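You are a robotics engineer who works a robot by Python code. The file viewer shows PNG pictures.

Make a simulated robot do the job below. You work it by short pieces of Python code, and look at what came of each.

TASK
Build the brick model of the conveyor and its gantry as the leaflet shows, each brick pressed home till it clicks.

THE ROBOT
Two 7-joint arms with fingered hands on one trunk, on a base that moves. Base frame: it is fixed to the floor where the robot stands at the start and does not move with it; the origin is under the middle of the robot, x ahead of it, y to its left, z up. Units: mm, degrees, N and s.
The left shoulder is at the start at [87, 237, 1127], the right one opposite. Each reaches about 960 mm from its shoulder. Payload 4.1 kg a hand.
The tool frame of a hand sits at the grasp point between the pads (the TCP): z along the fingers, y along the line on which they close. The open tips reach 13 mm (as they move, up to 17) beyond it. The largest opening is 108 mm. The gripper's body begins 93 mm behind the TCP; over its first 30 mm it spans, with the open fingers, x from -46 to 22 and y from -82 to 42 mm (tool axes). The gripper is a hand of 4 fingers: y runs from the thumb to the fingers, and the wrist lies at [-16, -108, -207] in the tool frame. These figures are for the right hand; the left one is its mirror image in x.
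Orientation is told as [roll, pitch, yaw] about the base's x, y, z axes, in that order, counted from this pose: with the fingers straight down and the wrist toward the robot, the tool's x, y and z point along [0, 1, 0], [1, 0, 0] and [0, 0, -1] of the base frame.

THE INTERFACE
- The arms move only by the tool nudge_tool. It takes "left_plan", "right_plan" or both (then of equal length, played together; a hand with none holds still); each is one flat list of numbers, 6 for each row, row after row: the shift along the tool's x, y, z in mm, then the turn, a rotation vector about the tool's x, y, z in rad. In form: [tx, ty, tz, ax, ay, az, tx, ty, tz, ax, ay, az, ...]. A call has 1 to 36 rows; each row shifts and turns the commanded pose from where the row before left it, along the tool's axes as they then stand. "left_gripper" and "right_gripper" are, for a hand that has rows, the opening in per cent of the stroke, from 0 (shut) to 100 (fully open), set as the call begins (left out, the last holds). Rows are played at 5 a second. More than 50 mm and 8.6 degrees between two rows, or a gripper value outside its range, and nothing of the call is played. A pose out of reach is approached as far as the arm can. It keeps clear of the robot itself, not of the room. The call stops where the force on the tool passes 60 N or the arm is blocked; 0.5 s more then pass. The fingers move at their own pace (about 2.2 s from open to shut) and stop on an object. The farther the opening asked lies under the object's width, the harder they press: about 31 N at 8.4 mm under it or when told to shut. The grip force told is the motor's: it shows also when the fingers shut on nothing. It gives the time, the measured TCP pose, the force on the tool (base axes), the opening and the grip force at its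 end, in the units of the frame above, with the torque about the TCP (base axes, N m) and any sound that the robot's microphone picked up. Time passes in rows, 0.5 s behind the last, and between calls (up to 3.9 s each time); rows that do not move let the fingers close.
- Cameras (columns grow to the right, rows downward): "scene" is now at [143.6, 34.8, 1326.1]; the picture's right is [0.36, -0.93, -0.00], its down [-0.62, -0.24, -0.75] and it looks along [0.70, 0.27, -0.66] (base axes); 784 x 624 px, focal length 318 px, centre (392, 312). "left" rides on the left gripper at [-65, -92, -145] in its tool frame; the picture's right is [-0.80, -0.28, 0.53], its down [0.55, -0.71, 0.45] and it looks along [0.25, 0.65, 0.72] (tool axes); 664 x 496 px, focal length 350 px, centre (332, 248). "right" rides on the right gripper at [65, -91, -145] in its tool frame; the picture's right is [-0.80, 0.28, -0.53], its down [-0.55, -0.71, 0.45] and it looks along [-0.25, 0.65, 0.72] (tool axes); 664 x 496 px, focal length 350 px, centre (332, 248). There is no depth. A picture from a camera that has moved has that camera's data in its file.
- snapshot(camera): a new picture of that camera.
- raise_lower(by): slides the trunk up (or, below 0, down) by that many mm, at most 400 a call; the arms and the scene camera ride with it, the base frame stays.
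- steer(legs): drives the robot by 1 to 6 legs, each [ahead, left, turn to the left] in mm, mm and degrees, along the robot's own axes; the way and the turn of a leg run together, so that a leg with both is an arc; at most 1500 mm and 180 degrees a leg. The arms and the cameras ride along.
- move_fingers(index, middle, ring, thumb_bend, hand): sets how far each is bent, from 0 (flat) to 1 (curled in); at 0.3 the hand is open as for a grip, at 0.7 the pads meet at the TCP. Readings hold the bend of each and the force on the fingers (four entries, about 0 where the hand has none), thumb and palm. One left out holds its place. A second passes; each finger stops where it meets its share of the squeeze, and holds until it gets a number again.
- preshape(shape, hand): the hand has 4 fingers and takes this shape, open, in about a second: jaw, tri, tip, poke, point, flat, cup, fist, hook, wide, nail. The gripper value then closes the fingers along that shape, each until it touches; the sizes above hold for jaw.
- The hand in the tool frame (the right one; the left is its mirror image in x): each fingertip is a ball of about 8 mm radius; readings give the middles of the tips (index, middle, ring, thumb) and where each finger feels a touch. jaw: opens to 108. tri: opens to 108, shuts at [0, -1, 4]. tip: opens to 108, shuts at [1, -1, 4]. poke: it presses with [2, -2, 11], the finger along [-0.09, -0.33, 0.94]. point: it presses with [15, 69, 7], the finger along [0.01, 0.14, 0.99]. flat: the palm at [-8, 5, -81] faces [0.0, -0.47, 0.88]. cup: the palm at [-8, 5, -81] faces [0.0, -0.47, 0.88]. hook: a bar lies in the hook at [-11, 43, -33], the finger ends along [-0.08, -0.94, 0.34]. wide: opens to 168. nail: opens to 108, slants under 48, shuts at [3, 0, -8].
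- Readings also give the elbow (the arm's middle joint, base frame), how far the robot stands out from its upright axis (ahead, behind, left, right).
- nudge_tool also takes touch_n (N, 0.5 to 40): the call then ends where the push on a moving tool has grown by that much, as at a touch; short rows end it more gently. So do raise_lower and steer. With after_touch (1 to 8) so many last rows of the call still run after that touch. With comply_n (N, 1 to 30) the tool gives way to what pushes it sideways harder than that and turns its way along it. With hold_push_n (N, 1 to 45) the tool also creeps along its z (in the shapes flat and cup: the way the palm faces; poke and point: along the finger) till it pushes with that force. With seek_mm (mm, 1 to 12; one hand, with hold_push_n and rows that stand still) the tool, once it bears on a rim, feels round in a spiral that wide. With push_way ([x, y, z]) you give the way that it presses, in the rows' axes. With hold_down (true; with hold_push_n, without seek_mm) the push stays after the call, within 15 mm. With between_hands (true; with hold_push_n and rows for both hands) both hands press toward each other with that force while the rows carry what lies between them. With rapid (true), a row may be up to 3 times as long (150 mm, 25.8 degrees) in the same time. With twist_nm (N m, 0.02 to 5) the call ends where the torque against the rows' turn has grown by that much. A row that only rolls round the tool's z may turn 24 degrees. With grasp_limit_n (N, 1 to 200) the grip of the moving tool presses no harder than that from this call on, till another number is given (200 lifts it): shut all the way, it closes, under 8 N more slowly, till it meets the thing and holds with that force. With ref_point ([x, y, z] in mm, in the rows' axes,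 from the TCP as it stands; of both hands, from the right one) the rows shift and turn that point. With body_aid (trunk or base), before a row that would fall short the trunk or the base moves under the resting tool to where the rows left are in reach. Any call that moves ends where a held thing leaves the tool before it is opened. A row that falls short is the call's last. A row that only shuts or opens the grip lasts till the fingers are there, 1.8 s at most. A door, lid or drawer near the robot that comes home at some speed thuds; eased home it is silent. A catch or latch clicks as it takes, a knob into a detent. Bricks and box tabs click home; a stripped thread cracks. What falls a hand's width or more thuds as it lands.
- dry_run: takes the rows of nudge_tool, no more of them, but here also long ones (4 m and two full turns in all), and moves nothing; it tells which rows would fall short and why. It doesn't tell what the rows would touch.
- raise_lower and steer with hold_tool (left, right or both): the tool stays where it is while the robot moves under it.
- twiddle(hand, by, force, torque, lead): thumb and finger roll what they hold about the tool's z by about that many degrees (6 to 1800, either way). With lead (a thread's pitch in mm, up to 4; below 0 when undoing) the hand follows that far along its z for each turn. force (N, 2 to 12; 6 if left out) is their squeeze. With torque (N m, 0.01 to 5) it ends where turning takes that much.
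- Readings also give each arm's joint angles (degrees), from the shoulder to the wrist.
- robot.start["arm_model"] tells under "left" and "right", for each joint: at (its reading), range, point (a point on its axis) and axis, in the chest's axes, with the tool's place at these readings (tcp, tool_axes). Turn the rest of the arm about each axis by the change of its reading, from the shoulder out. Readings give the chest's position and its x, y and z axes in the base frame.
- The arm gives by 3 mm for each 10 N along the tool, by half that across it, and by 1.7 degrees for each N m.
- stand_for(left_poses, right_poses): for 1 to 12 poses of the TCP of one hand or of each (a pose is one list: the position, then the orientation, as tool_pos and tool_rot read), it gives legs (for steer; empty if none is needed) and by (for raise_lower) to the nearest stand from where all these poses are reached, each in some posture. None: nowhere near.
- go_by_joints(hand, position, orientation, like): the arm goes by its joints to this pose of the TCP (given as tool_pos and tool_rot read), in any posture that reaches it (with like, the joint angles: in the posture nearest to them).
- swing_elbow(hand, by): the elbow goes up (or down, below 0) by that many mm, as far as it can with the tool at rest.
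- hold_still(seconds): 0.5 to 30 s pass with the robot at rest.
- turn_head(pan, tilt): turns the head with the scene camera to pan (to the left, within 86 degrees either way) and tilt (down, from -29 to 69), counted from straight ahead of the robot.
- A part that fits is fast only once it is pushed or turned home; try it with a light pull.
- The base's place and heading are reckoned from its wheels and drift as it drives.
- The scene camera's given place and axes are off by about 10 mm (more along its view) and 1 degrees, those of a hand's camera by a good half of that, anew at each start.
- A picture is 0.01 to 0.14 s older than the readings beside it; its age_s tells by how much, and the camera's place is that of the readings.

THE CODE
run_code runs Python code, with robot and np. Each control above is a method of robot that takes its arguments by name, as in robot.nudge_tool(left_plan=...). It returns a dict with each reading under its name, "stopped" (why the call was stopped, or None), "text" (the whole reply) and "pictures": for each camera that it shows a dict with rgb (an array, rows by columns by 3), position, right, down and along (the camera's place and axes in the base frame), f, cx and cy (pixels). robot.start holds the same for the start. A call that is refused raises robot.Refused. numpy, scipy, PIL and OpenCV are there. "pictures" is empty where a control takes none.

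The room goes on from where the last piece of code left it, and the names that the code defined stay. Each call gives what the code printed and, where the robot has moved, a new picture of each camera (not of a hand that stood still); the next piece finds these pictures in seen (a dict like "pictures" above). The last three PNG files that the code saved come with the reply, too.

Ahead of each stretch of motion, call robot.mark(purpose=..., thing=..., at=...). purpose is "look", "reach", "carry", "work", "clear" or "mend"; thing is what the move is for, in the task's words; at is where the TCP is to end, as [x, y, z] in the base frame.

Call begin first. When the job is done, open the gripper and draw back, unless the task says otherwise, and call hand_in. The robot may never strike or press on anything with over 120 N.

Request:
begin()

```text
The code runs in /workdir/runs/start0.
clock: 0.0
left_tool_pos: [470.5, 307.5, 1017.1]
left_tool_rot: [-0.1, 0.1, 0.0]
left_wrist_force: [0.3, 0.1, -0.4]
left_ft_torque: [0.02, -0.03, 0.06]
left_grip_width: 107.9
left_finger_force: 0.1
left_shape: jaw
left_bend: [0.3, 0.3, 0.3, 0.3]
left_finger forces: [0.0, 0.0, 0.0, 0.0, 0.1, 0.0]
left_fingertips: [[-8.3, 61.7, 3.7], [9.9, 62.3, 3.8], [27.9, 62.2, -0.1], [7.2, -61.0, 2.1]]
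left_joint angles: [52.6, 94.9, -31.1, 130.0, -100.0, 75.7, -125.5]
left_elbow: [182.4, 601.5, 1200.1]
right_tool_pos: [539.6, -158.8, 1034.6]
right_tool_rot: [-0.2, 0.0, 0.0]
right_wrist_force: [-0.7, 0.1, -0.4]
right_ft_torque: [0.01, 0.05, -0.02]
right_grip_width: 107.6
right_finger_force: 0.1
right_shape: jaw
right_bend: [0.3, 0.3, 0.3, 0.3]
right_finger forces: [0.1, 0.0, 0.1, 0.1, 0.0, 0.0]
right_fingertips: [[9.3, 60.8, 4.5], [-10.3, 62.6, 4.1], [-28.4, 62.1, -0.5], [-6.6, -61.5, 1.7]]
right_joint angles: [76.0, 62.5, -44.5, 120.3, -111.4, 97.1, -111.9]
right_elbow: [372.0, -493.5, 1164.5]
trunk travel left (down, up): [-625.0, 315.0]
robot x, y, heading: [-1.8, -1.3, -0.3]
stands out: [621.0, 289.0, 678.0, 569.0]
chest position: [4.6, 1.4, 1118.0]
chest axes: [[1.0, 0.0, -0.0034], [0.0, 1.0, -0.0006], [0.0034, 0.0006, 1.0]]
head pan, tilt: [20.9, 41.4]
at 0 s; pictures: scene, right, left
```

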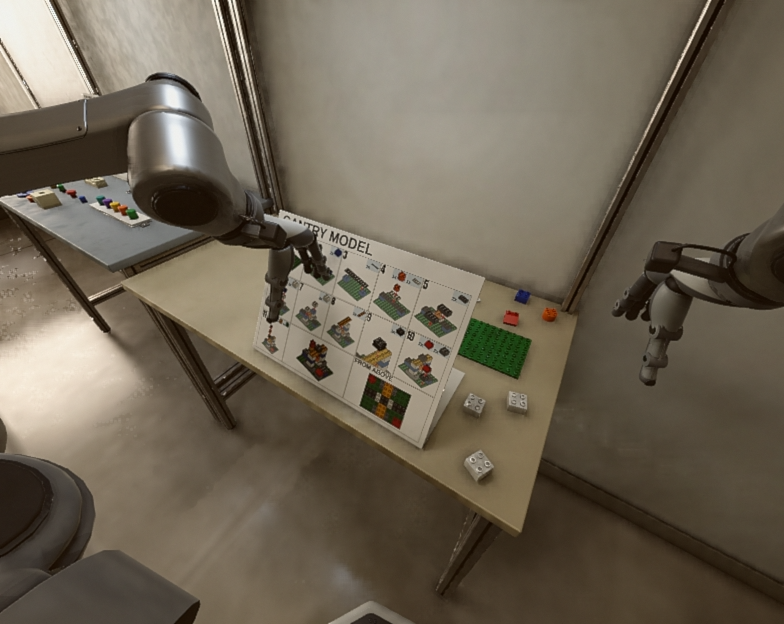

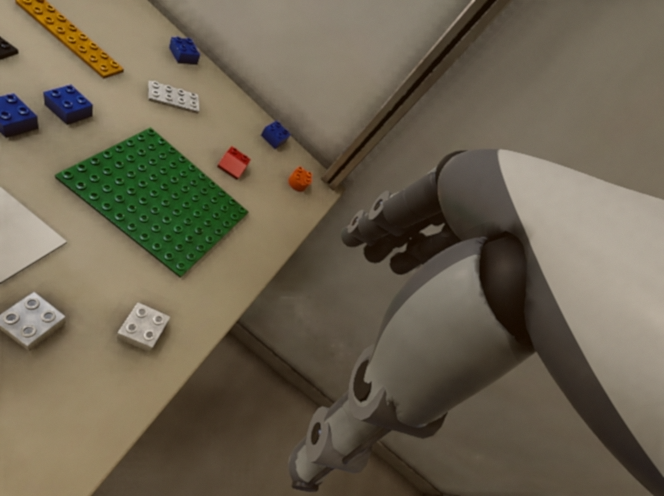

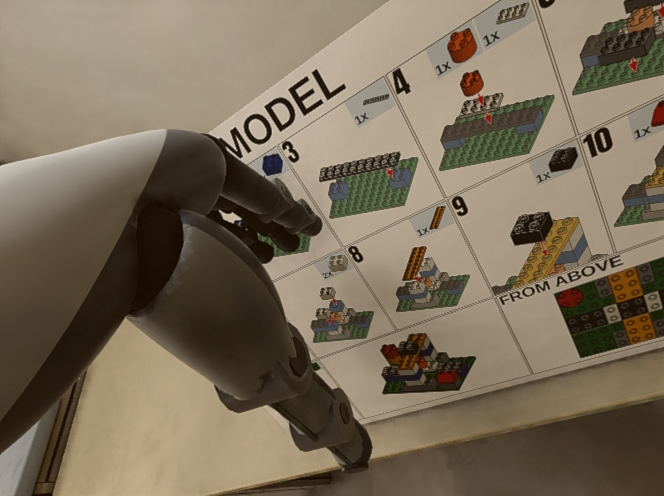

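```python
import numpy as np, cv2
from PIL import Image
print(robot.start.keys())
P=robot.start['pictures']
for k,v in P.items():
    print(k,{kk:(vv if kk!='rgb' else vv.shape) for kk,vv in v.items()})
def up(img,box=None,s=3,name='a.png'):
    if isinstance(img,dict): img=img['rgb']
    if box is not None:
        img=img[box[1]:box[3],box[0]:box[2]]
    o=cv2.resize(img,None,fx=s,fy=s,interpolation=cv2.INTER_CUBIC)
    Image.fromarray(o).save(name)
up(P['scene'],(230,190,600,540),4,'a.png')
up(P['left'],None,2,'b.png')
up(P['right'],(0,0,350,370),3,'c.png')
print(robot.start['arm_model'])
print([m for m in dir(robot) if not m.startswith('_')])
```

```text
dict_keys(['stopped', 'text', 'clock', 'left_tool_pos', 'left_tool_rot', 'left_wrist_force', 'left_ft_torque', 'left_grip_width', 'left_finger_force', 'left_shape', 'left_bend', 'left_finger forces', 'left_fingertips', 'left_joint angles', 'left_elbow', 'right_tool_pos', 'right_tool_rot', 'right_wrist_force', 'right_ft_torque', 'right_grip_width', 'right_finger_force', 'right_shape', 'right_bend', 'right_finger forces', 'right_fingertips', 'right_joint angles', 'right_elbow', 'trunk travel left (down, up)', 'robot x, y, heading', 'stands out', 'chest position', 'chest axes', 'head pan, tilt', 'pictures', 'arm_model'])
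scene {'position': array([ 143.6,   34.8, 1326.1]), 'right': array([ 3.563e-01, -9.344e-01, -6.000e-04]), 'down': array([-0.6208, -0.2362, -0.7476]), 'along': array([ 0.6983,  0.2668, -0.6642]), 'f': 317.7, 'cx': 392.0, 'cy': 312.0, 'age_s': 0.021, 'rgb': (624, 784, 3)}
right {'position': array([ 447.4,  -91.8, 1178.6]), 'right': array([ 0.2833, -0.7969,  0.5335]), 'down': array([-0.7052, -0.5502, -0.4471]), 'along': array([ 0.6499, -0.2495, -0.7179]), 'f': 349.6, 'cx': 332.0, 'cy': 248.0, 'age_s': 0.031, 'rgb': (496, 664, 3)}
left {'position': array([ 379.8,  242.3, 1159.6]), 'right': array([-0.2828, -0.7992, -0.5305]), 'down': array([-0.7065,  0.5476, -0.4484]), 'along': array([ 0.6488,  0.2479, -0.7195]), 'f': 349.6, 'cx': 332.0, 'cy': 248.0, 'age_s': 0.019, 'rgb': (496, 664, 3)}
{'left': {'at': [52.58, 94.91, -31.11, 129.96, -100.01, 75.67, -125.46], 'range': [[-66.0, 170.0], [-23.0, 147.0], [-147.0, 147.0], [2.0, 144.0], [-164.0, 164.0], [-115.0, 115.0], [-172.0, 172.0]], 'point': [[66.2, 164.9, 0.6], [83.4, 236.0, 8.9], [102.8, 347.6, 28.0], [176.9, 601.2, 83.0], [262.7, 537.0, 108.8], [354.5, 322.0, 108.8], [387.9, 322.0, 65.1]], 'axis': [[0.001, -0.9551, -0.2961], [0.6051, -0.2352, 0.7606], [-0.1683, -0.9716, -0.1665], [0.3536, 0.0982, -0.9302], [-0.5972, 0.7891, -0.1437], [0.6476, 0.5801, 0.4942], [-0.6064, -0.0004, 0.7952]], 'slides': [False, False, False, False, False, False, False], 'tcp': [464.0, 305.9, -97.5], 'tool_axes': [[-0.0002, 1.0, 0.0004], [1.0, 0.0002, 0.0057], [0.0057, 0.0004, -1.0]]}, 'right': {'at': [76.02, 62.46, -44.51, 120.34, -111.41, 97.06, -111.92], 'range': [[-66.0, 170.0], [-23.0, 147.0], [-147.0, 147.0], [2.0, 144.0], [-164.0, 164.0], [-115.0, 115.0], [-172.0, 172.0]], 'point': [[66.2, -166.4, 0.4], [87.2, -235.1, 16.2], [165.7, -318.8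, 21.9], [369.3, -494.0, 47.8], [421.5, -406.4, 89.7], [422.8, -175.4, 125.5], [456.2, -175.4, 81.7]], 'axis': [[-0.001, -0.9555, 0.2949], [-0.2385, -0.2862, -0.928], [0.6828, -0.729, 0.0493], [-0.3253, -0.2428, 0.9139], [0.2198, 0.9206, 0.3228], [-0.7376, 0.3734, -0.5626], [0.6066, 0.0004, -0.795]], 'slides': [False, False, False, False, False, False, False], 'tcp': [532.3, -159.2, -80.8], 'tool_axes': [[-0.0002, 1.0, 0.0003], [1.0, 0.0002, 0.006], [0.006, 0.0003, -1.0]]}}
['Refused', 'start']
at 0 s; pictures: a.png, b.png, c.png
```

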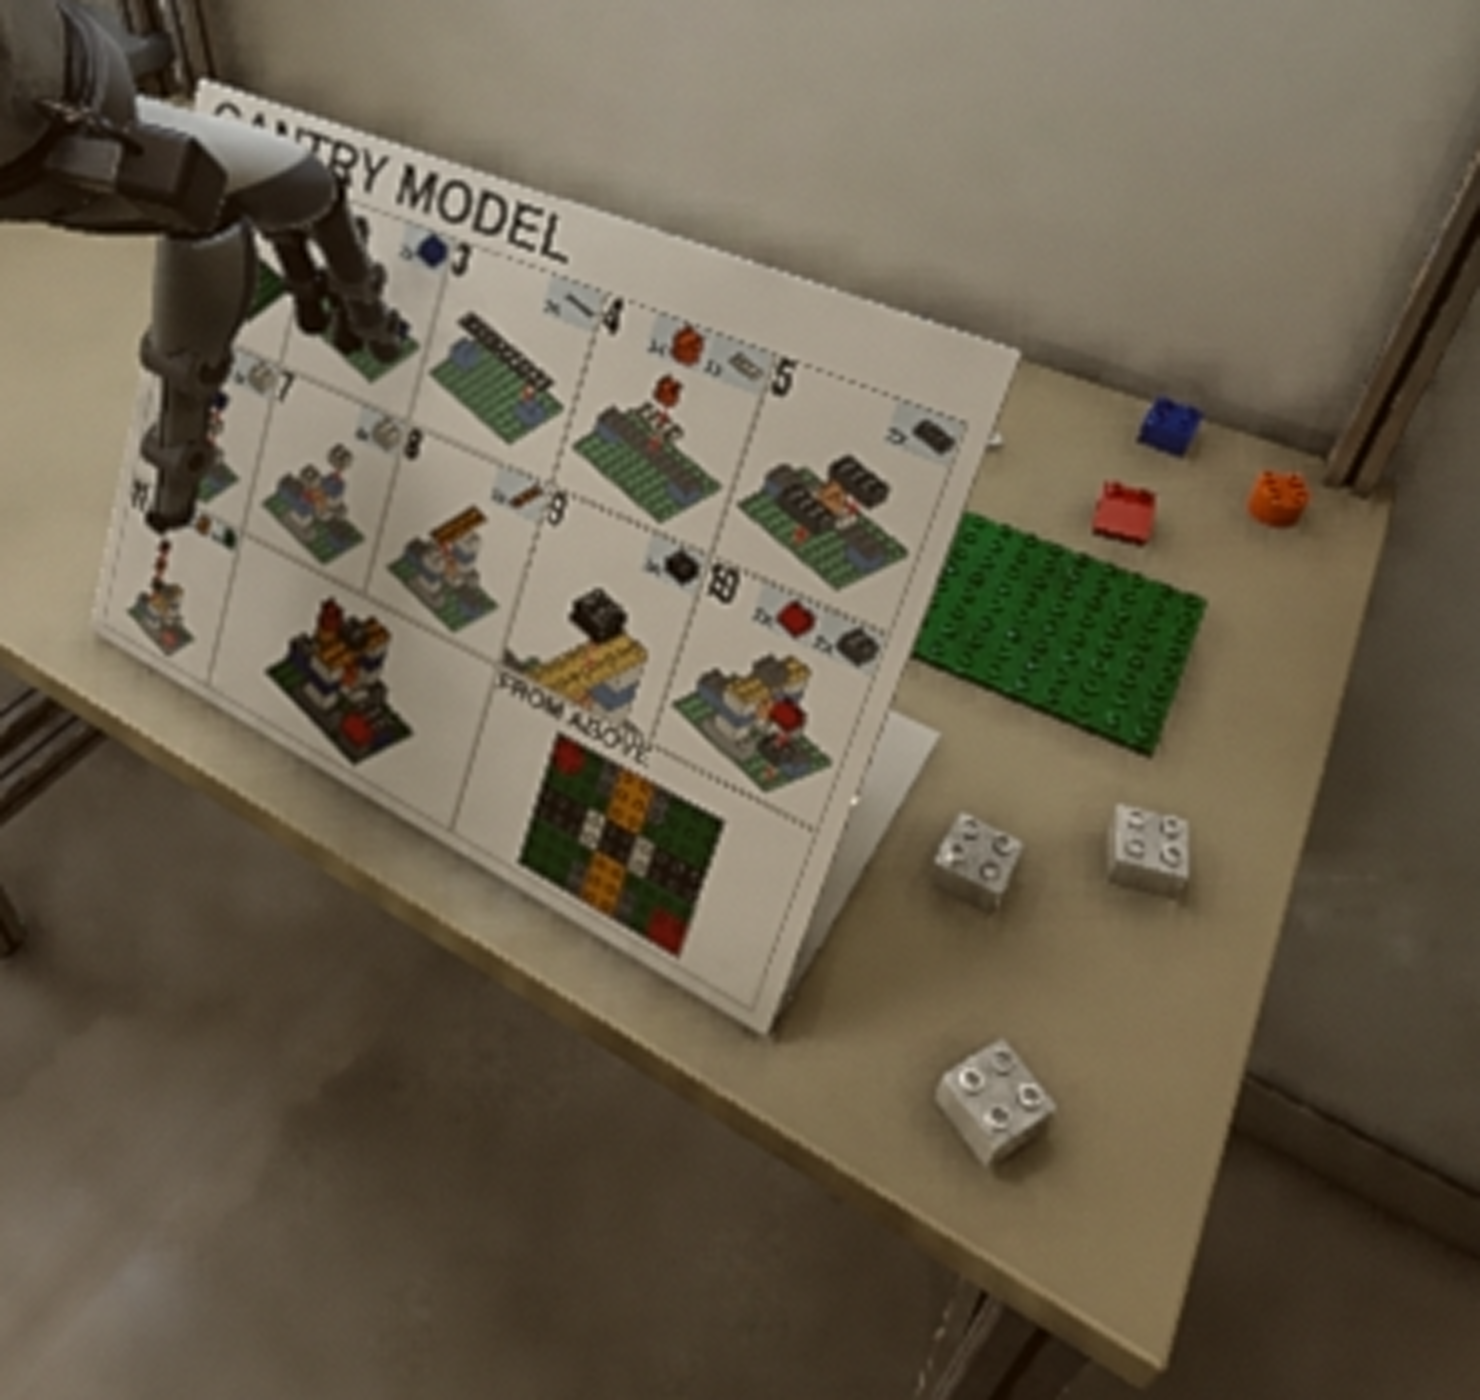

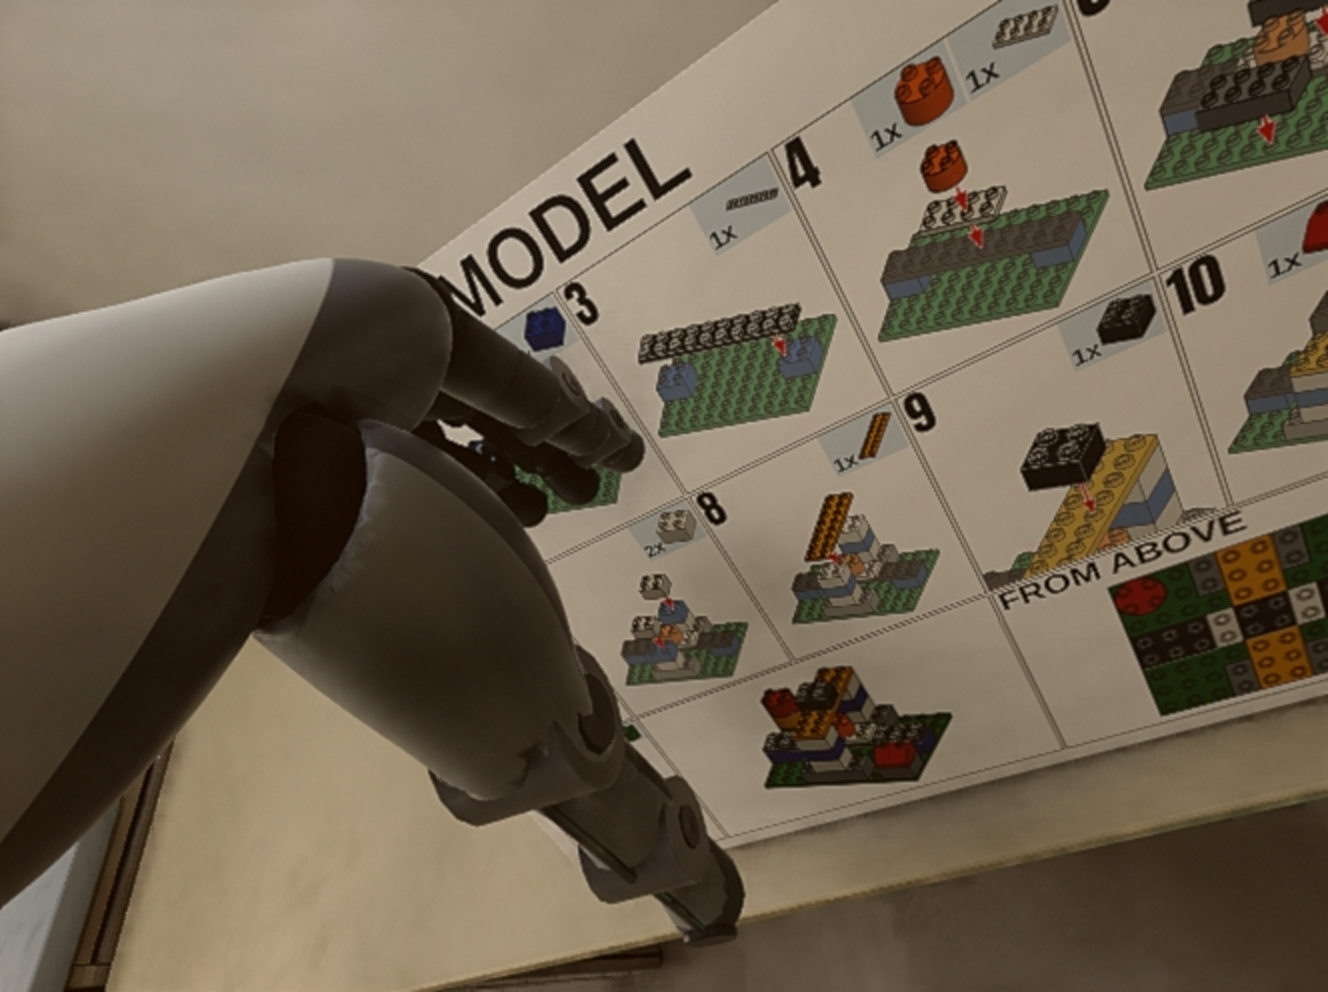

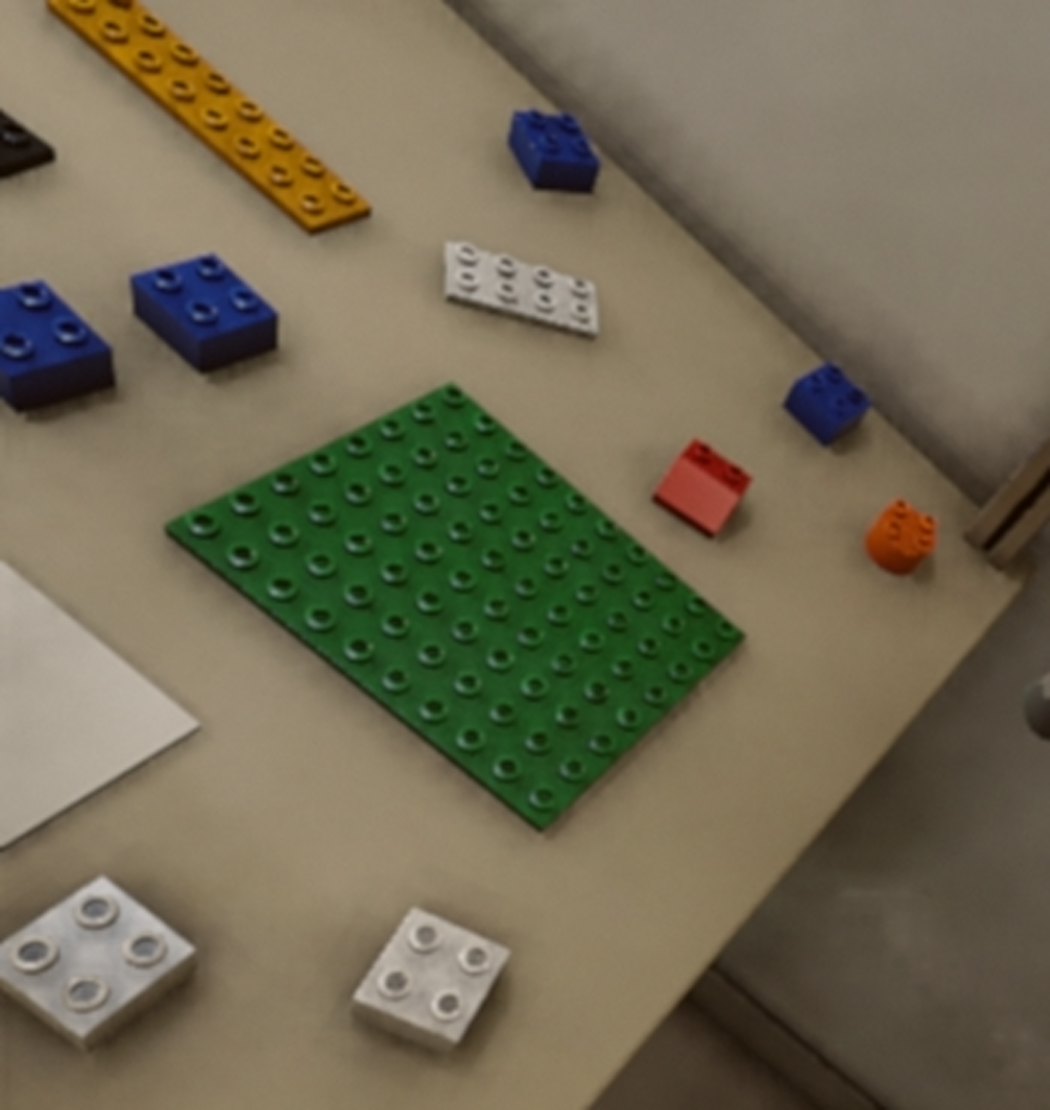

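```python
from scipy.spatial.transform import Rotation as Rot
def ray(c,uv):
    d=c['along']+c['right']*(uv[0]-c['cx'])/c['f']+c['down']*(uv[1]-c['cy'])/c['f']
    return np.array(c['position'],float),d/np.linalg.norm(d)
def tri(*obs):
    A=np.zeros((3,3));b=np.zeros(3);rs=[]
    for c,uv in obs:
        o,d=ray(c,uv);M=np.eye(3)-np.outer(d,d);A+=M;b+=M@o;rs.append((o,M))
    p=np.linalg.solve(A,b)
    return p,[float(np.linalg.norm(M@(p-o))) for o,M in rs]
def onz(c,uv,z):
    o,d=ray(c,uv);return o+d*(z-o[2])/d[2]
def proj(c,p):
    q=np.asarray(p,float)-c['position']
    w=q@c['along']
    return np.stack([c['cx']+c['f']*(q@c['right'])/w,c['cy']+c['f']*(q@c['down'])/w],-1)
np.set_printoptions(precision=1,suppress=True,linewidth=160)
S0,R0,L0=P['scene'],P['right'],P['left']
def sc(x,y): return (230+x/4,190+y/4)
def rc(x,y): return (x/3,y/3)
def lc(x,y): return (x/2,y/2)
for n,a,b in [('bp far right',sc(1207,597),rc(745,634)),('bp near right',sc(1152,756),rc(541,830)),('orange',sc(1278,492),rc(903,530)),('white',sc(1152,838),rc(437,970)),('white2',sc(978,852),rc(90,950)),('table corner',sc(1390,492),rc(1022,583)),('stand foot',sc(940,735),rc(200,727))]:
    print(n,*tri((S0,a),(R0,b)))
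for n,a,b in [('4',sc(612,318),lc(800,165)),('3',sc(460,262),lc(580,303)),('9',sc(555,508),lc(920,412)),('8',sc(412,443),lc(710,508)),('10',sc(722,583),lc(1195,283)),('red',sc(568,757),lc(1140,597)),('bot',sc(455,830),lc(1065,748))]:
    print(n,*tri((S0,a),(L0,b)))
```

```text
bp far right [815.6 -97.3 722.3] [7.098978412036348, 7.09897841203619]
bp near right [655.3 -72.3 736. ] [4.128221700071453, 4.128221700071344]
orange [ 965.  -143.2  711.3] [11.743889354232335, 11.743889354232467]
white [577.3 -72.4 763.5] [2.332899806793177, 2.332899806793232]
white2 [530.2  10.3 775.8] [3.5191785587315434, 3.5191785587315634]
table corner [1115.  -259.1  616.6] [7.513593629207289, 7.513593629207342]
stand foot [613.6  42.6 754.4] [4.800381468088354, 4.800381468088282]
4 [ 558.6  208.5 1032.4] [8.0488805475054, 8.048880547505473]
3 [ 561.   281.2 1041.5] [7.293737655986872, 7.293737655986963]
9 [522.6 218.7 950.9] [8.535687305667954, 8.535687305667745]
8 [542.5 301.2 947.4] [7.959212627385986, 7.959212627385935]
10 [507.4 135.8 949.8] [9.254069155027791, 9.25406915502753]
red [466.4 189.6 852.6] [9.35070102629738, 9.350701026297239]
bot [445.6 243.6 790.7] [8.19961090217997, 8.199610902179861]
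at 0 s; pictures: none, as the robot has not moved
```

```python
import time
for z in (740,760,780):
    print(z,[onz(S0,p,z)[:2] for p in [(521,533),(578,313),(122,283),(422,448),(254,348)]])
# PnP on baseplate corner studs, right cam
K=np.array([[R0['f'],0,R0['cx']],[0,R0['f'],R0['cy']],[0,0,1]])
obj=np.array([[0,0,0],[7,0,0],[7,9,0],[0,9,0],[0,4,0],[3,0,0],[3,9,0]],float)*16
img=np.array([rc(542,797),rc(728,628),rc(453,395),rc(202,524),rc(396,679),rc(629,715),rc(322,463)])
ok,rv,tv=cv2.solvePnP(obj,img,K,None,flags=cv2.SOLVEPNP_IPPE)
ok,rv,tv=cv2.solvePnP(obj,img,K,None,rv,tv,True)
Rc=np.stack([R0['right'],R0['down'],R0['along']],1)
Rw=Rc@cv2.Rodrigues(rv)[0];print(np.round(Rw,3).tolist(),Rc@tv.ravel()+R0['position'])
print(cv2.projectPoints(obj,rv,tv,K,None)[0][:,0]-img)
up(L0,(300,0,664,260),4,'a.png')
up(L0,(290,180,664,430),4,'b.png')
```

```text
740 [array([ 347. , -102.2]), array([ 938.9, -212.1]), array([ 588.7, 1100.3]), array([421.2,  80.9]), array([514. , 540.5])]
760 [array([340.1, -97.5]), array([ 911.8, -203.7]), array([ 573.5, 1063.9]), array([411.7,  79.3]), array([501.4, 523.2])]
780 [array([333.1, -92.9]), array([ 884.6, -195.3]), array([ 558.3, 1027.6]), array([402.3,  77.8]), array([488.8, 506. ])]
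[[0.986, 0.163, -0.017], [-0.163, 0.987, 0.02], [0.019, -0.017, 1.0]] [632.2 -66.4 814. ]
[[ 0.1 -0.2]
 [-0.3 -0.2]
 [ 0.2  0. ]
 [ 0.   0.1]
 [-0.2 -0.1]
 [ 0.3  0.4]
 [-0.1 -0.1]]
at 0 s; pictures: a.png, b.png
```

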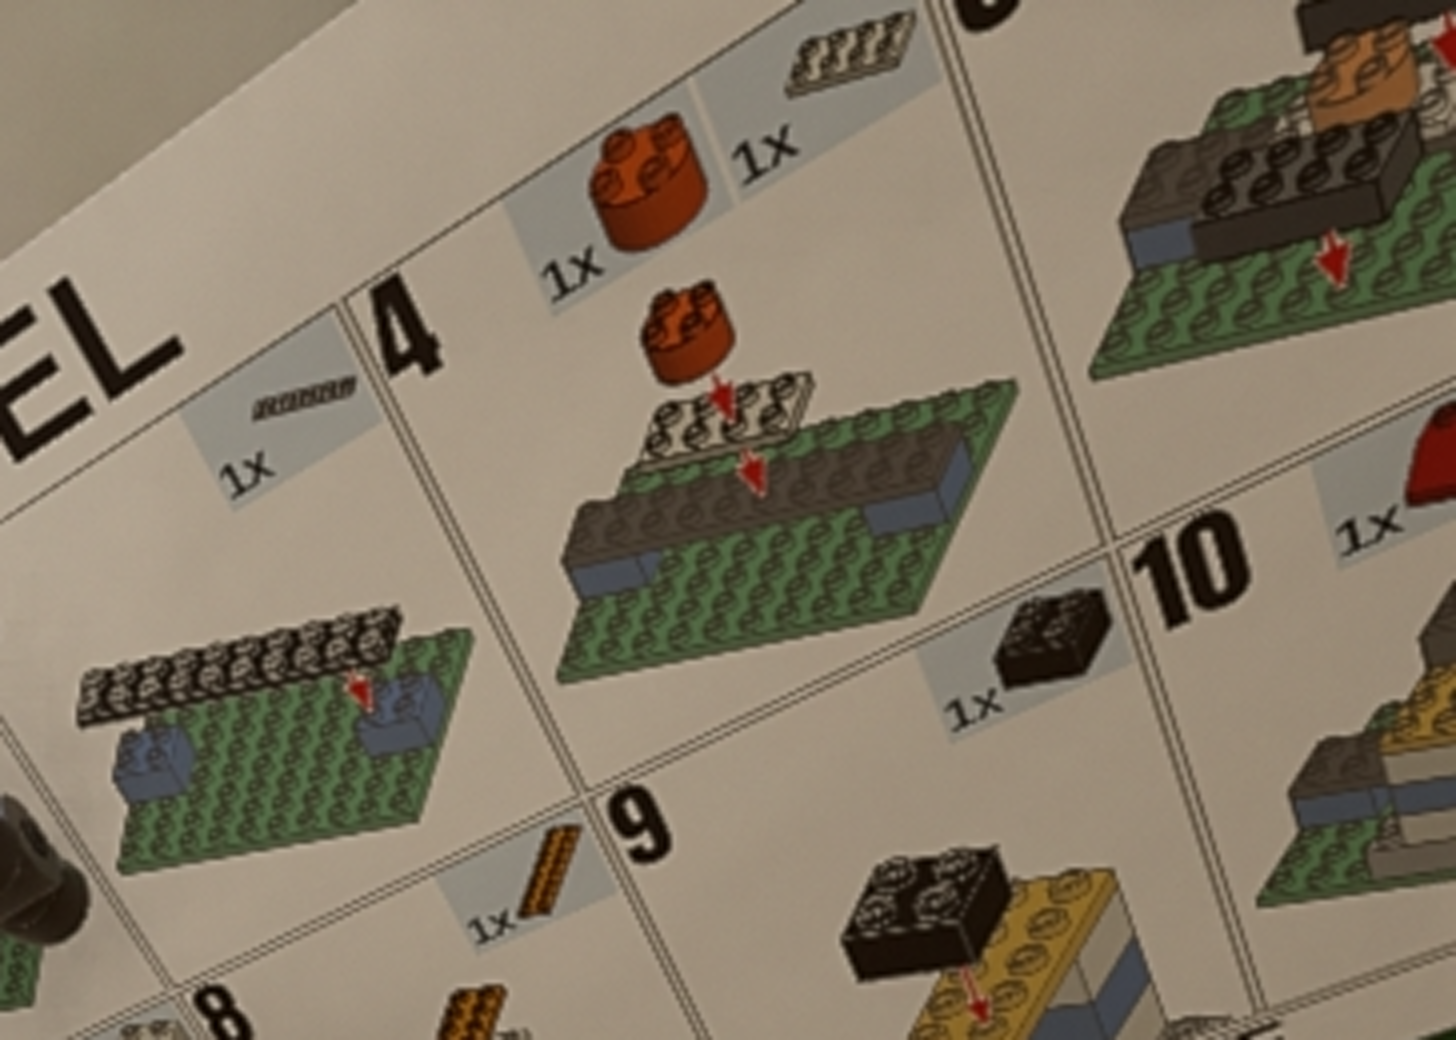

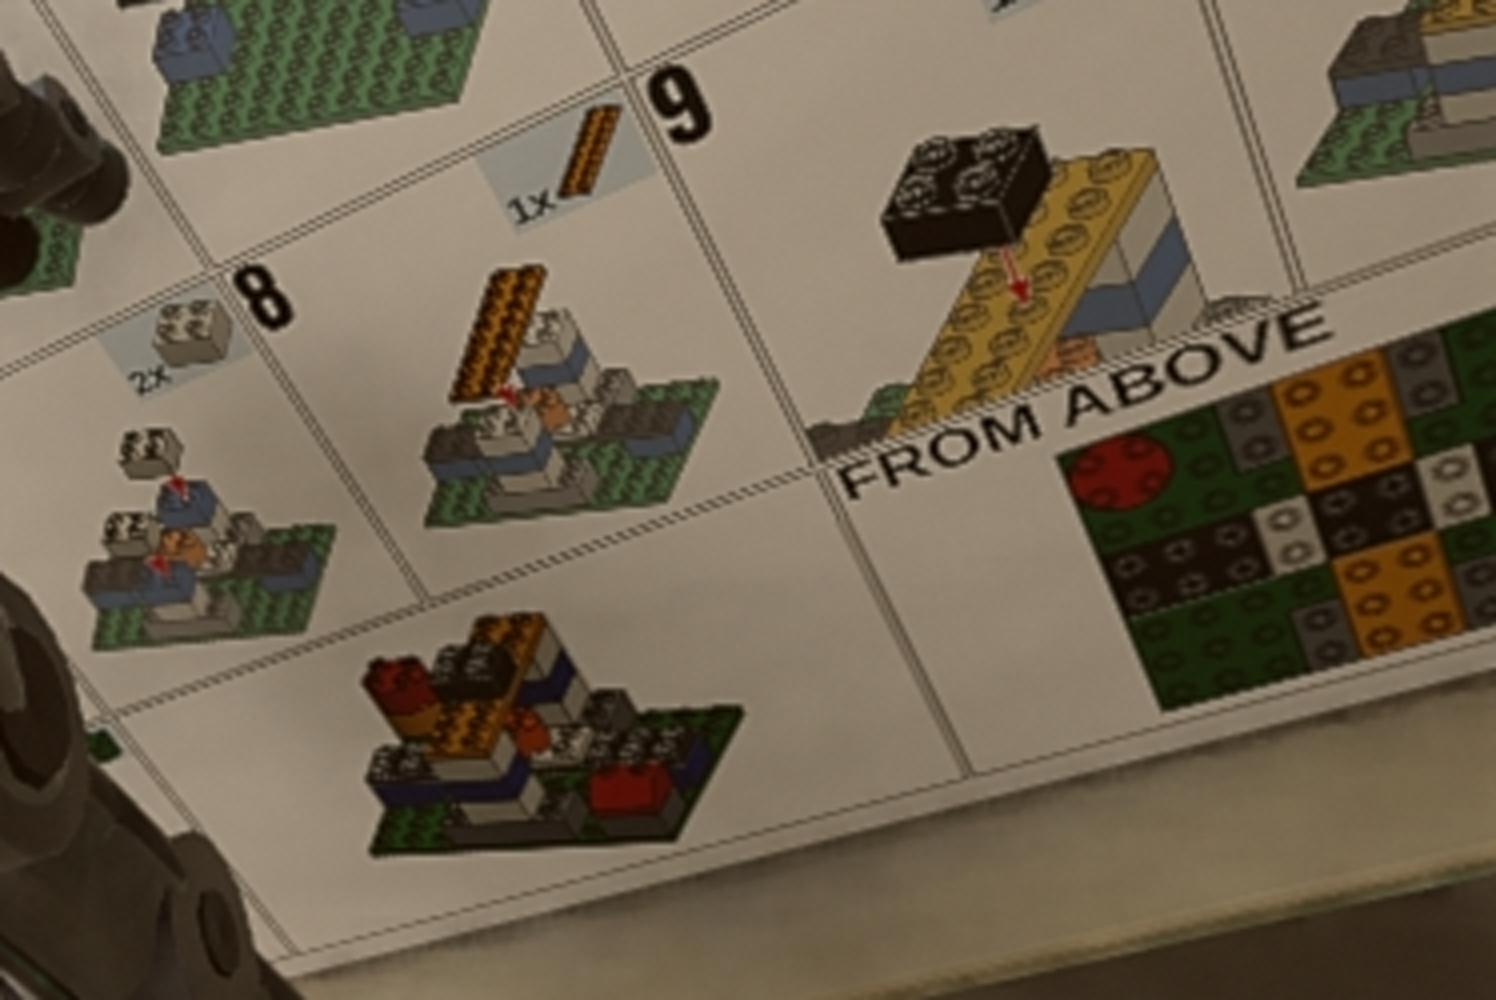

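```python
from scipy.optimize import least_squares
RZ0=np.array([[0,1,0],[1,0,0],[0,0,-1.]])
def Rm(rpy): return Rot.from_euler('xyz',rpy,degrees=True).as_matrix()@RZ0
def rpy(R): return Rot.from_matrix(R@RZ0.T).as_euler('xyz',degrees=True)
pts=[sc(770,1035),sc(93,632),sc(200,78),sc(1021,350)]
for zt in (770,805):
    def f(x):
        o=np.array([x[0],x[1],zt]);u=np.array([np.sin(x[2]),np.cos(x[2]),0]);n=np.array([np.cos(x[2]),-np.sin(x[2]),0]);v=n*np.sin(x[3])+np.array([0,0,np.cos(x[3])])
        c=[o,o+u*x[4],o+u*x[4]+v*x[5],o+v*x[5]]
        f.c=c
        return (proj(S0,np.array(c))-np.array(pts)).ravel()
    s=least_squares(f,[400,80,.2,.4,420,300]);f(s.x);print(zt,s.x,np.degrees(s.x[2:4]),s.fun,np.array(f.c))
st=robot.start
for h in ('left','right'):
    R=Rm(st[h+'_tool_rot']);p=np.array(st[h+'_tool_pos'])
    tips=p+np.array(st[h+'_fingertips'])@R.T
    print(h,tips,proj(S0,tips),proj(P[h],tips))
```

```text
770 [405.3  77.2   0.2   0.5 448.7 319.3] [11.7 31.2] [-0.1  0.4  0.2 -0.5 -0.2  0.7  0.  -0.5] [[ 405.3   77.2  770. ]
 [ 496.   516.7  770. ]
 [ 658.1  483.2 1043. ]
 [ 567.5   43.8 1043. ]]
805 [388.9  74.5   0.2   0.5 420.5 299.2] [11.7 31.2] [-0.1  0.4  0.2 -0.5 -0.2  0.7  0.  -0.5] [[ 388.9   74.5  805. ]
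 [ 473.8  486.3  805. ]
 [ 625.7  455.  1060.9]
 [ 540.8   43.2 1060.9]]
left [[ 532.2  299.2 1013.3]
 [ 532.8  317.4 1013.2]
 [ 532.7  335.4 1017. ]
 [ 409.5  314.7 1015.1]] [[329.3 271.6]
 [320.3 269.4]
 [311.  265.5]
 [278.6 312.9]] [[314.4 230.5]
 [291.9 245.9]
 [266.7 258.7]
 [357.8 454.7]]
right [[ 600.4 -149.5 1030.1]
 [ 602.2 -169.1 1030.5]
 [ 601.7 -187.2 1035.2]
 [ 478.1 -165.4 1032.9]] [[620.3 299.2]
 [635.4 301.3]
 [651.6 301.9]
 [651.7 361.8]] [[348.  232.6]
 [372.9 247.3]
 [398.6 260. ]
 [306.6 453.5]]
at 0 s; pictures: none, as the robot has not moved
```

```python
from scipy.spatial.transform import Slerp
last=dict(robot.start)
LOG=[]
def upd(r):
    last.update({k:v for k,v in r.items() if k!='pictures'}); last['pictures']=r.get('pictures',{}); return r
def pose(h): return np.array(last[h+'_tool_pos'],float),Rm(last[h+'_tool_rot'])
def rows_from(p,R,poses):
    out=[]
    for q,Q in poses:
        out+=list(R.T@(q-p))+list(Rot.from_matrix(R.T@Q).as_rotvec()); p,R=q,Q
    return [float(x) for x in out]
def line(p,R,q,Q,step=35,astep=7,n=None):
    q=np.array(q,float)
    ang=np.degrees(Rot.from_matrix(R.T@Q).magnitude())
    if n is None: n=max(1,int(np.ceil(max(np.linalg.norm(q-p)/step,ang/astep))))
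    sl=Slerp([0,1],Rot.from_matrix([R,Q]))
    return [(p+(q-p)*t,sl(t).as_matrix()) for t in np.arange(1,n+1)/n]
def brief(r,h):
    print('t',r['clock'],'stop:',r['stopped'],'|',h,'pos',r[h+'_tool_pos'],'rot',r[h+'_tool_rot'],'F',r[h+'_wrist_force'],'T',r[h+'_ft_torque'],'w',r[h+'_grip_width'],'gf',r[h+'_finger_force'])
p,R=pose('left')
tgt=p+np.array([22,190,0])
robot.mark(purpose='look',thing='the leaflet',at=[float(x) for x in tgt])
r=upd(robot.nudge_tool(left_plan=rows_from(p,R,line(p,R,tgt,R))))
print(r['text'])
L1=r['pictures']['left'];S1=r['pictures']['scene']
up(L1,(330,0,664,260),4,'a.png')
up(L1,(330,200,664,430),4,'b.png')
```

```text
clock: 2.5
left_tool_pos: [492.7, 496.7, 1017.9]
left_tool_rot: [-0.2, 0.1, 0.0]
left_wrist_force: [0.4, -1.0, 0.1]
left_ft_torque: [0.03, -0.03, 0.01]
left_grip_width: 107.9
left_finger_force: 0.0
left_shape: jaw
left_bend: [0.3, 0.3, 0.3, 0.3]
left_finger forces: [0.0, 0.0, 0.1, 0.0, 0.0, 0.1]
left_fingertips: [[-8.3, 61.7, 3.7], [9.9, 62.3, 3.8], [27.9, 62.2, -0.1], [7.2, -61.0, 2.1]]
left_joint angles: [36.5, 119.8, -45.2, 108.5, -70.9, 40.1, -171.0]
left_elbow: [62.7, 581.8, 1296.2]
right_tool_pos: [539.7, -158.6, 1034.6]
right_tool_rot: [-0.2, 0.1, 0.0]
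right_wrist_force: [0.2, -0.2, -0.7]
right_ft_torque: [0.0, -0.01, -0.01]
right_grip_width: 107.6
right_finger_force: 0.1
right_shape: jaw
right_bend: [0.3, 0.3, 0.3, 0.3]
right_finger forces: [0.1, 0.0, 0.0, 0.0, 0.0, 0.0]
right_fingertips: [[9.3, 60.8, 4.5], [-10.3, 62.6, 4.1], [-28.4, 62.1, -0.5], [-6.6, -61.5, 1.7]]
right_joint angles: [76.0, 62.4, -44.6, 120.2, -111.4, 97.0, -112.0]
right_elbow: [372.0, -493.5, 1164.5]
left joints allow a turn about the tool's z of: [0.0, -340.0]
trunk travel left (down, up): [-625.0, 315.0]
robot x, y, heading: [-1.8, -1.3, -0.3]
stands out: [621.0, 289.0, 662.0, 568.0]
chest position: [4.2, 1.8, 1118.0]
chest axes: [[1.0, 0.0, -0.003], [0.0, 1.0, -0.0009], [0.003, 0.0009, 1.0]]
head pan, tilt: [20.9, 41.4]
Traceback (most recent call last):
  File "code5", line 26, in <module>
    L1=r['pictures']['left'];S1=r['pictures']['scene']
       ~~~~~~~~~~~~~^^^^^^^^
KeyError: 'left'
at 2 s; pictures: scene, left
```

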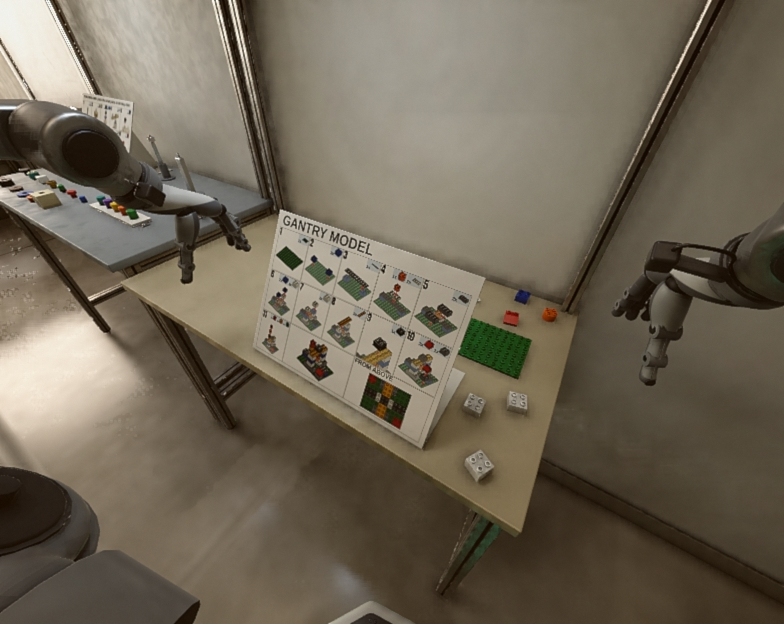

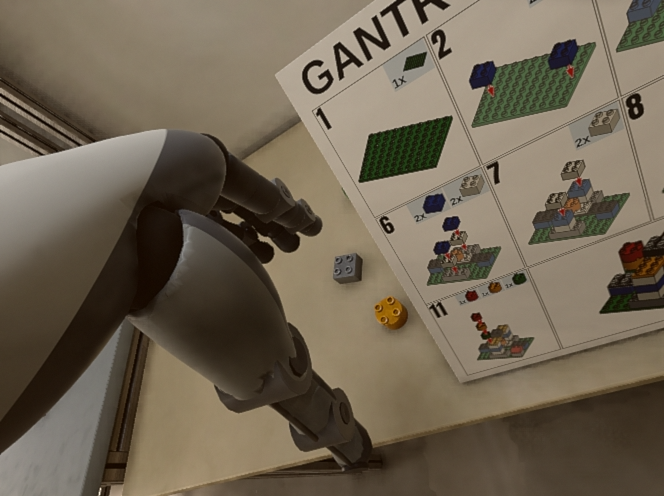

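```python
L1=seen['left'];S1=seen['scene']
def snap(cam):
    r=robot.snapshot(camera=cam)
    c=r['pictures'][cam]
    return c
def snapn(cam,n=4):
    cs=[snap(cam) for _ in range(n)]
    c=dict(cs[-1]);c['rgb']=np.mean([x['rgb'].astype(float) for x in cs],0).round().astype(np.uint8);return c
L1=snapn('left',6)
def gam(img,g=0.7): return (255*(img/255.)**g).astype(np.uint8)
up(gam(L1['rgb']),(400,160,560,380),6,'a.png')
up(gam(L1['rgb']),(440,10,664,260),5,'b.png')
print(robot.snapshot(camera='left').keys())
```

```text
dict_keys(['stopped', 'text', 'taken', 'pictures'])
at 2 s; pictures: a.png, b.png
```

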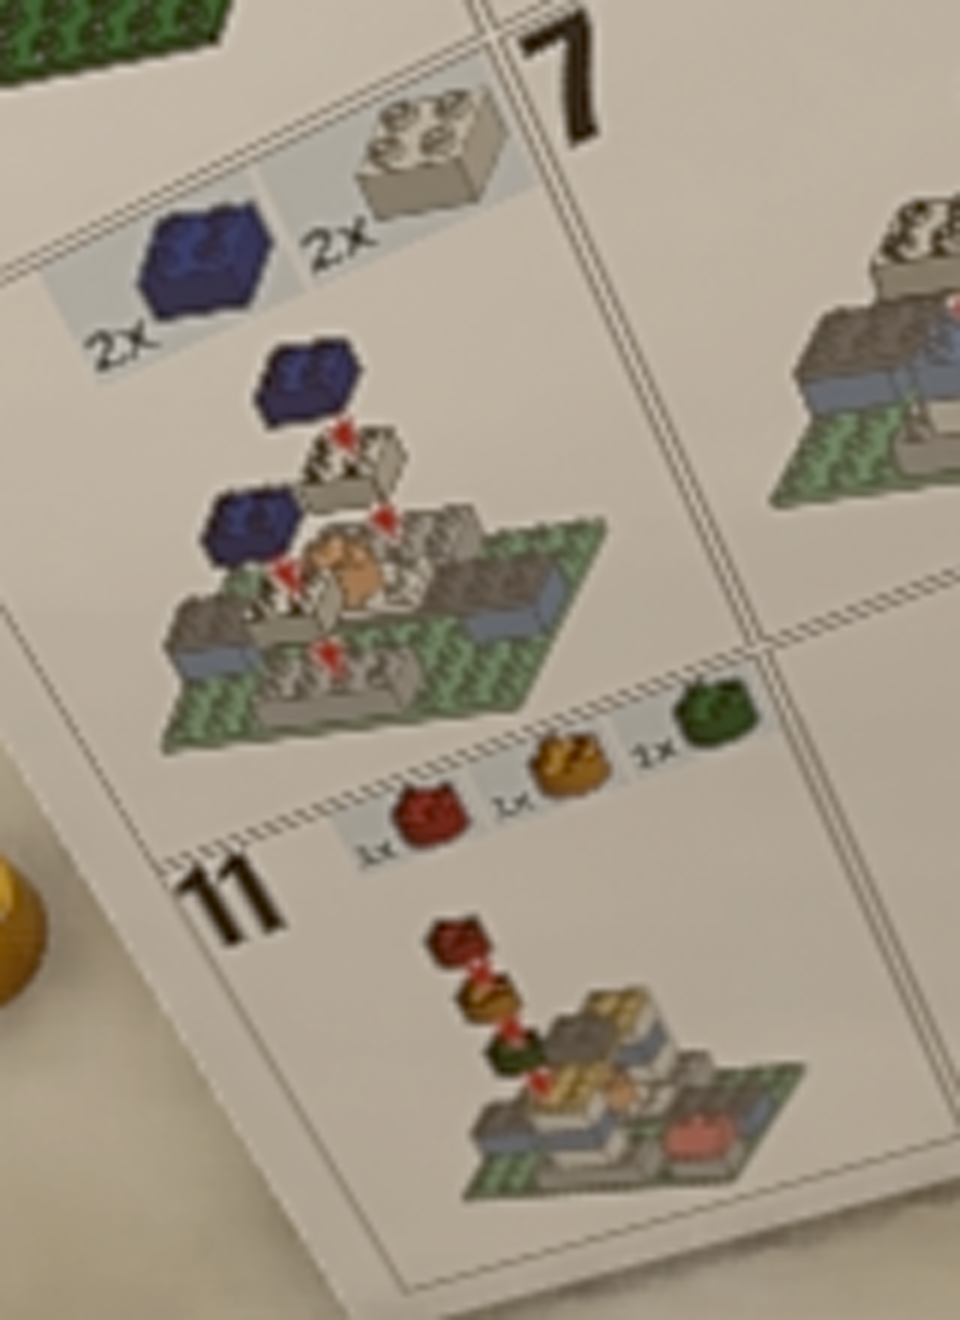

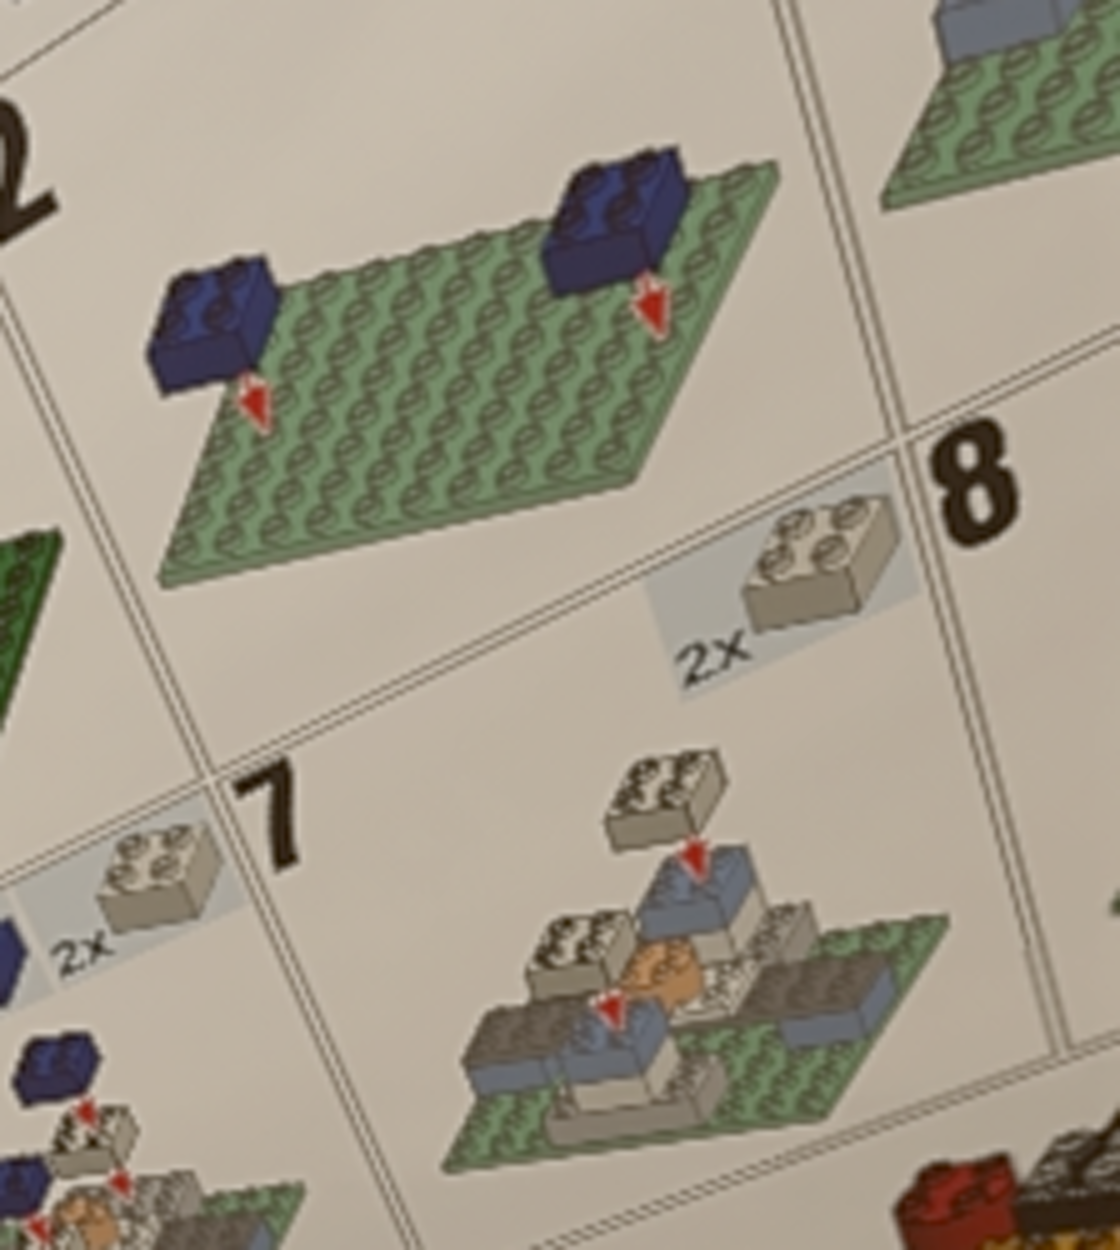

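```python
S1=snapn('scene',6)
# leaflet coords in mm: u to the right, v down from the top-left corner
Hs=cv2.getPerspectiveTransform(np.float32([[420,297],[0,297],[0,0],[420,0]]),np.float32(np.array(pts)-0.375))
def rect(img,H,box,s):
    T=np.array([[1/s,0,box[0]],[0,1/s,box[1]],[0,0,1]])
    return cv2.warpPerspective(img,H@T,(int((box[2]-box[0])*s),int((box[3]-box[1])*s)),flags=cv2.INTER_CUBIC|cv2.WARP_INVERSE_MAP)
Image.fromarray(gam(rect(S1['rgb'],Hs,(0,0,420,297),3.5))).save('a.png')
# plane-based homography for hand cams
yaw=np.radians(11.7);tl=np.radians(31.2)
U=-np.array([np.sin(yaw),np.cos(yaw),0]);N=np.array([np.cos(yaw),-np.sin(yaw),0]);V=-(N*np.sin(tl)+np.array([0,0,np.cos(tl)]))
O=np.array([625.7,455,1060.9])
def Hplane(c):
    uv=np.float32([[50,50],[300,50],[300,250],[50,250]])
    return cv2.getPerspectiveTransform(uv,np.float32(proj(c,O+uv[:,:1]*U+uv[:,1:]*V)))
Image.fromarray(gam(rect(L0['rgb'],Hplane(L0),(120,20,400,310),5))).save('b.png')
Image.fromarray(gam(rect(L1['rgb'],Hplane(L1),(-20,20,240,310),5))).save('c.png')
```

```text
at 2 s; pictures: a.png, b.png, c.png
```

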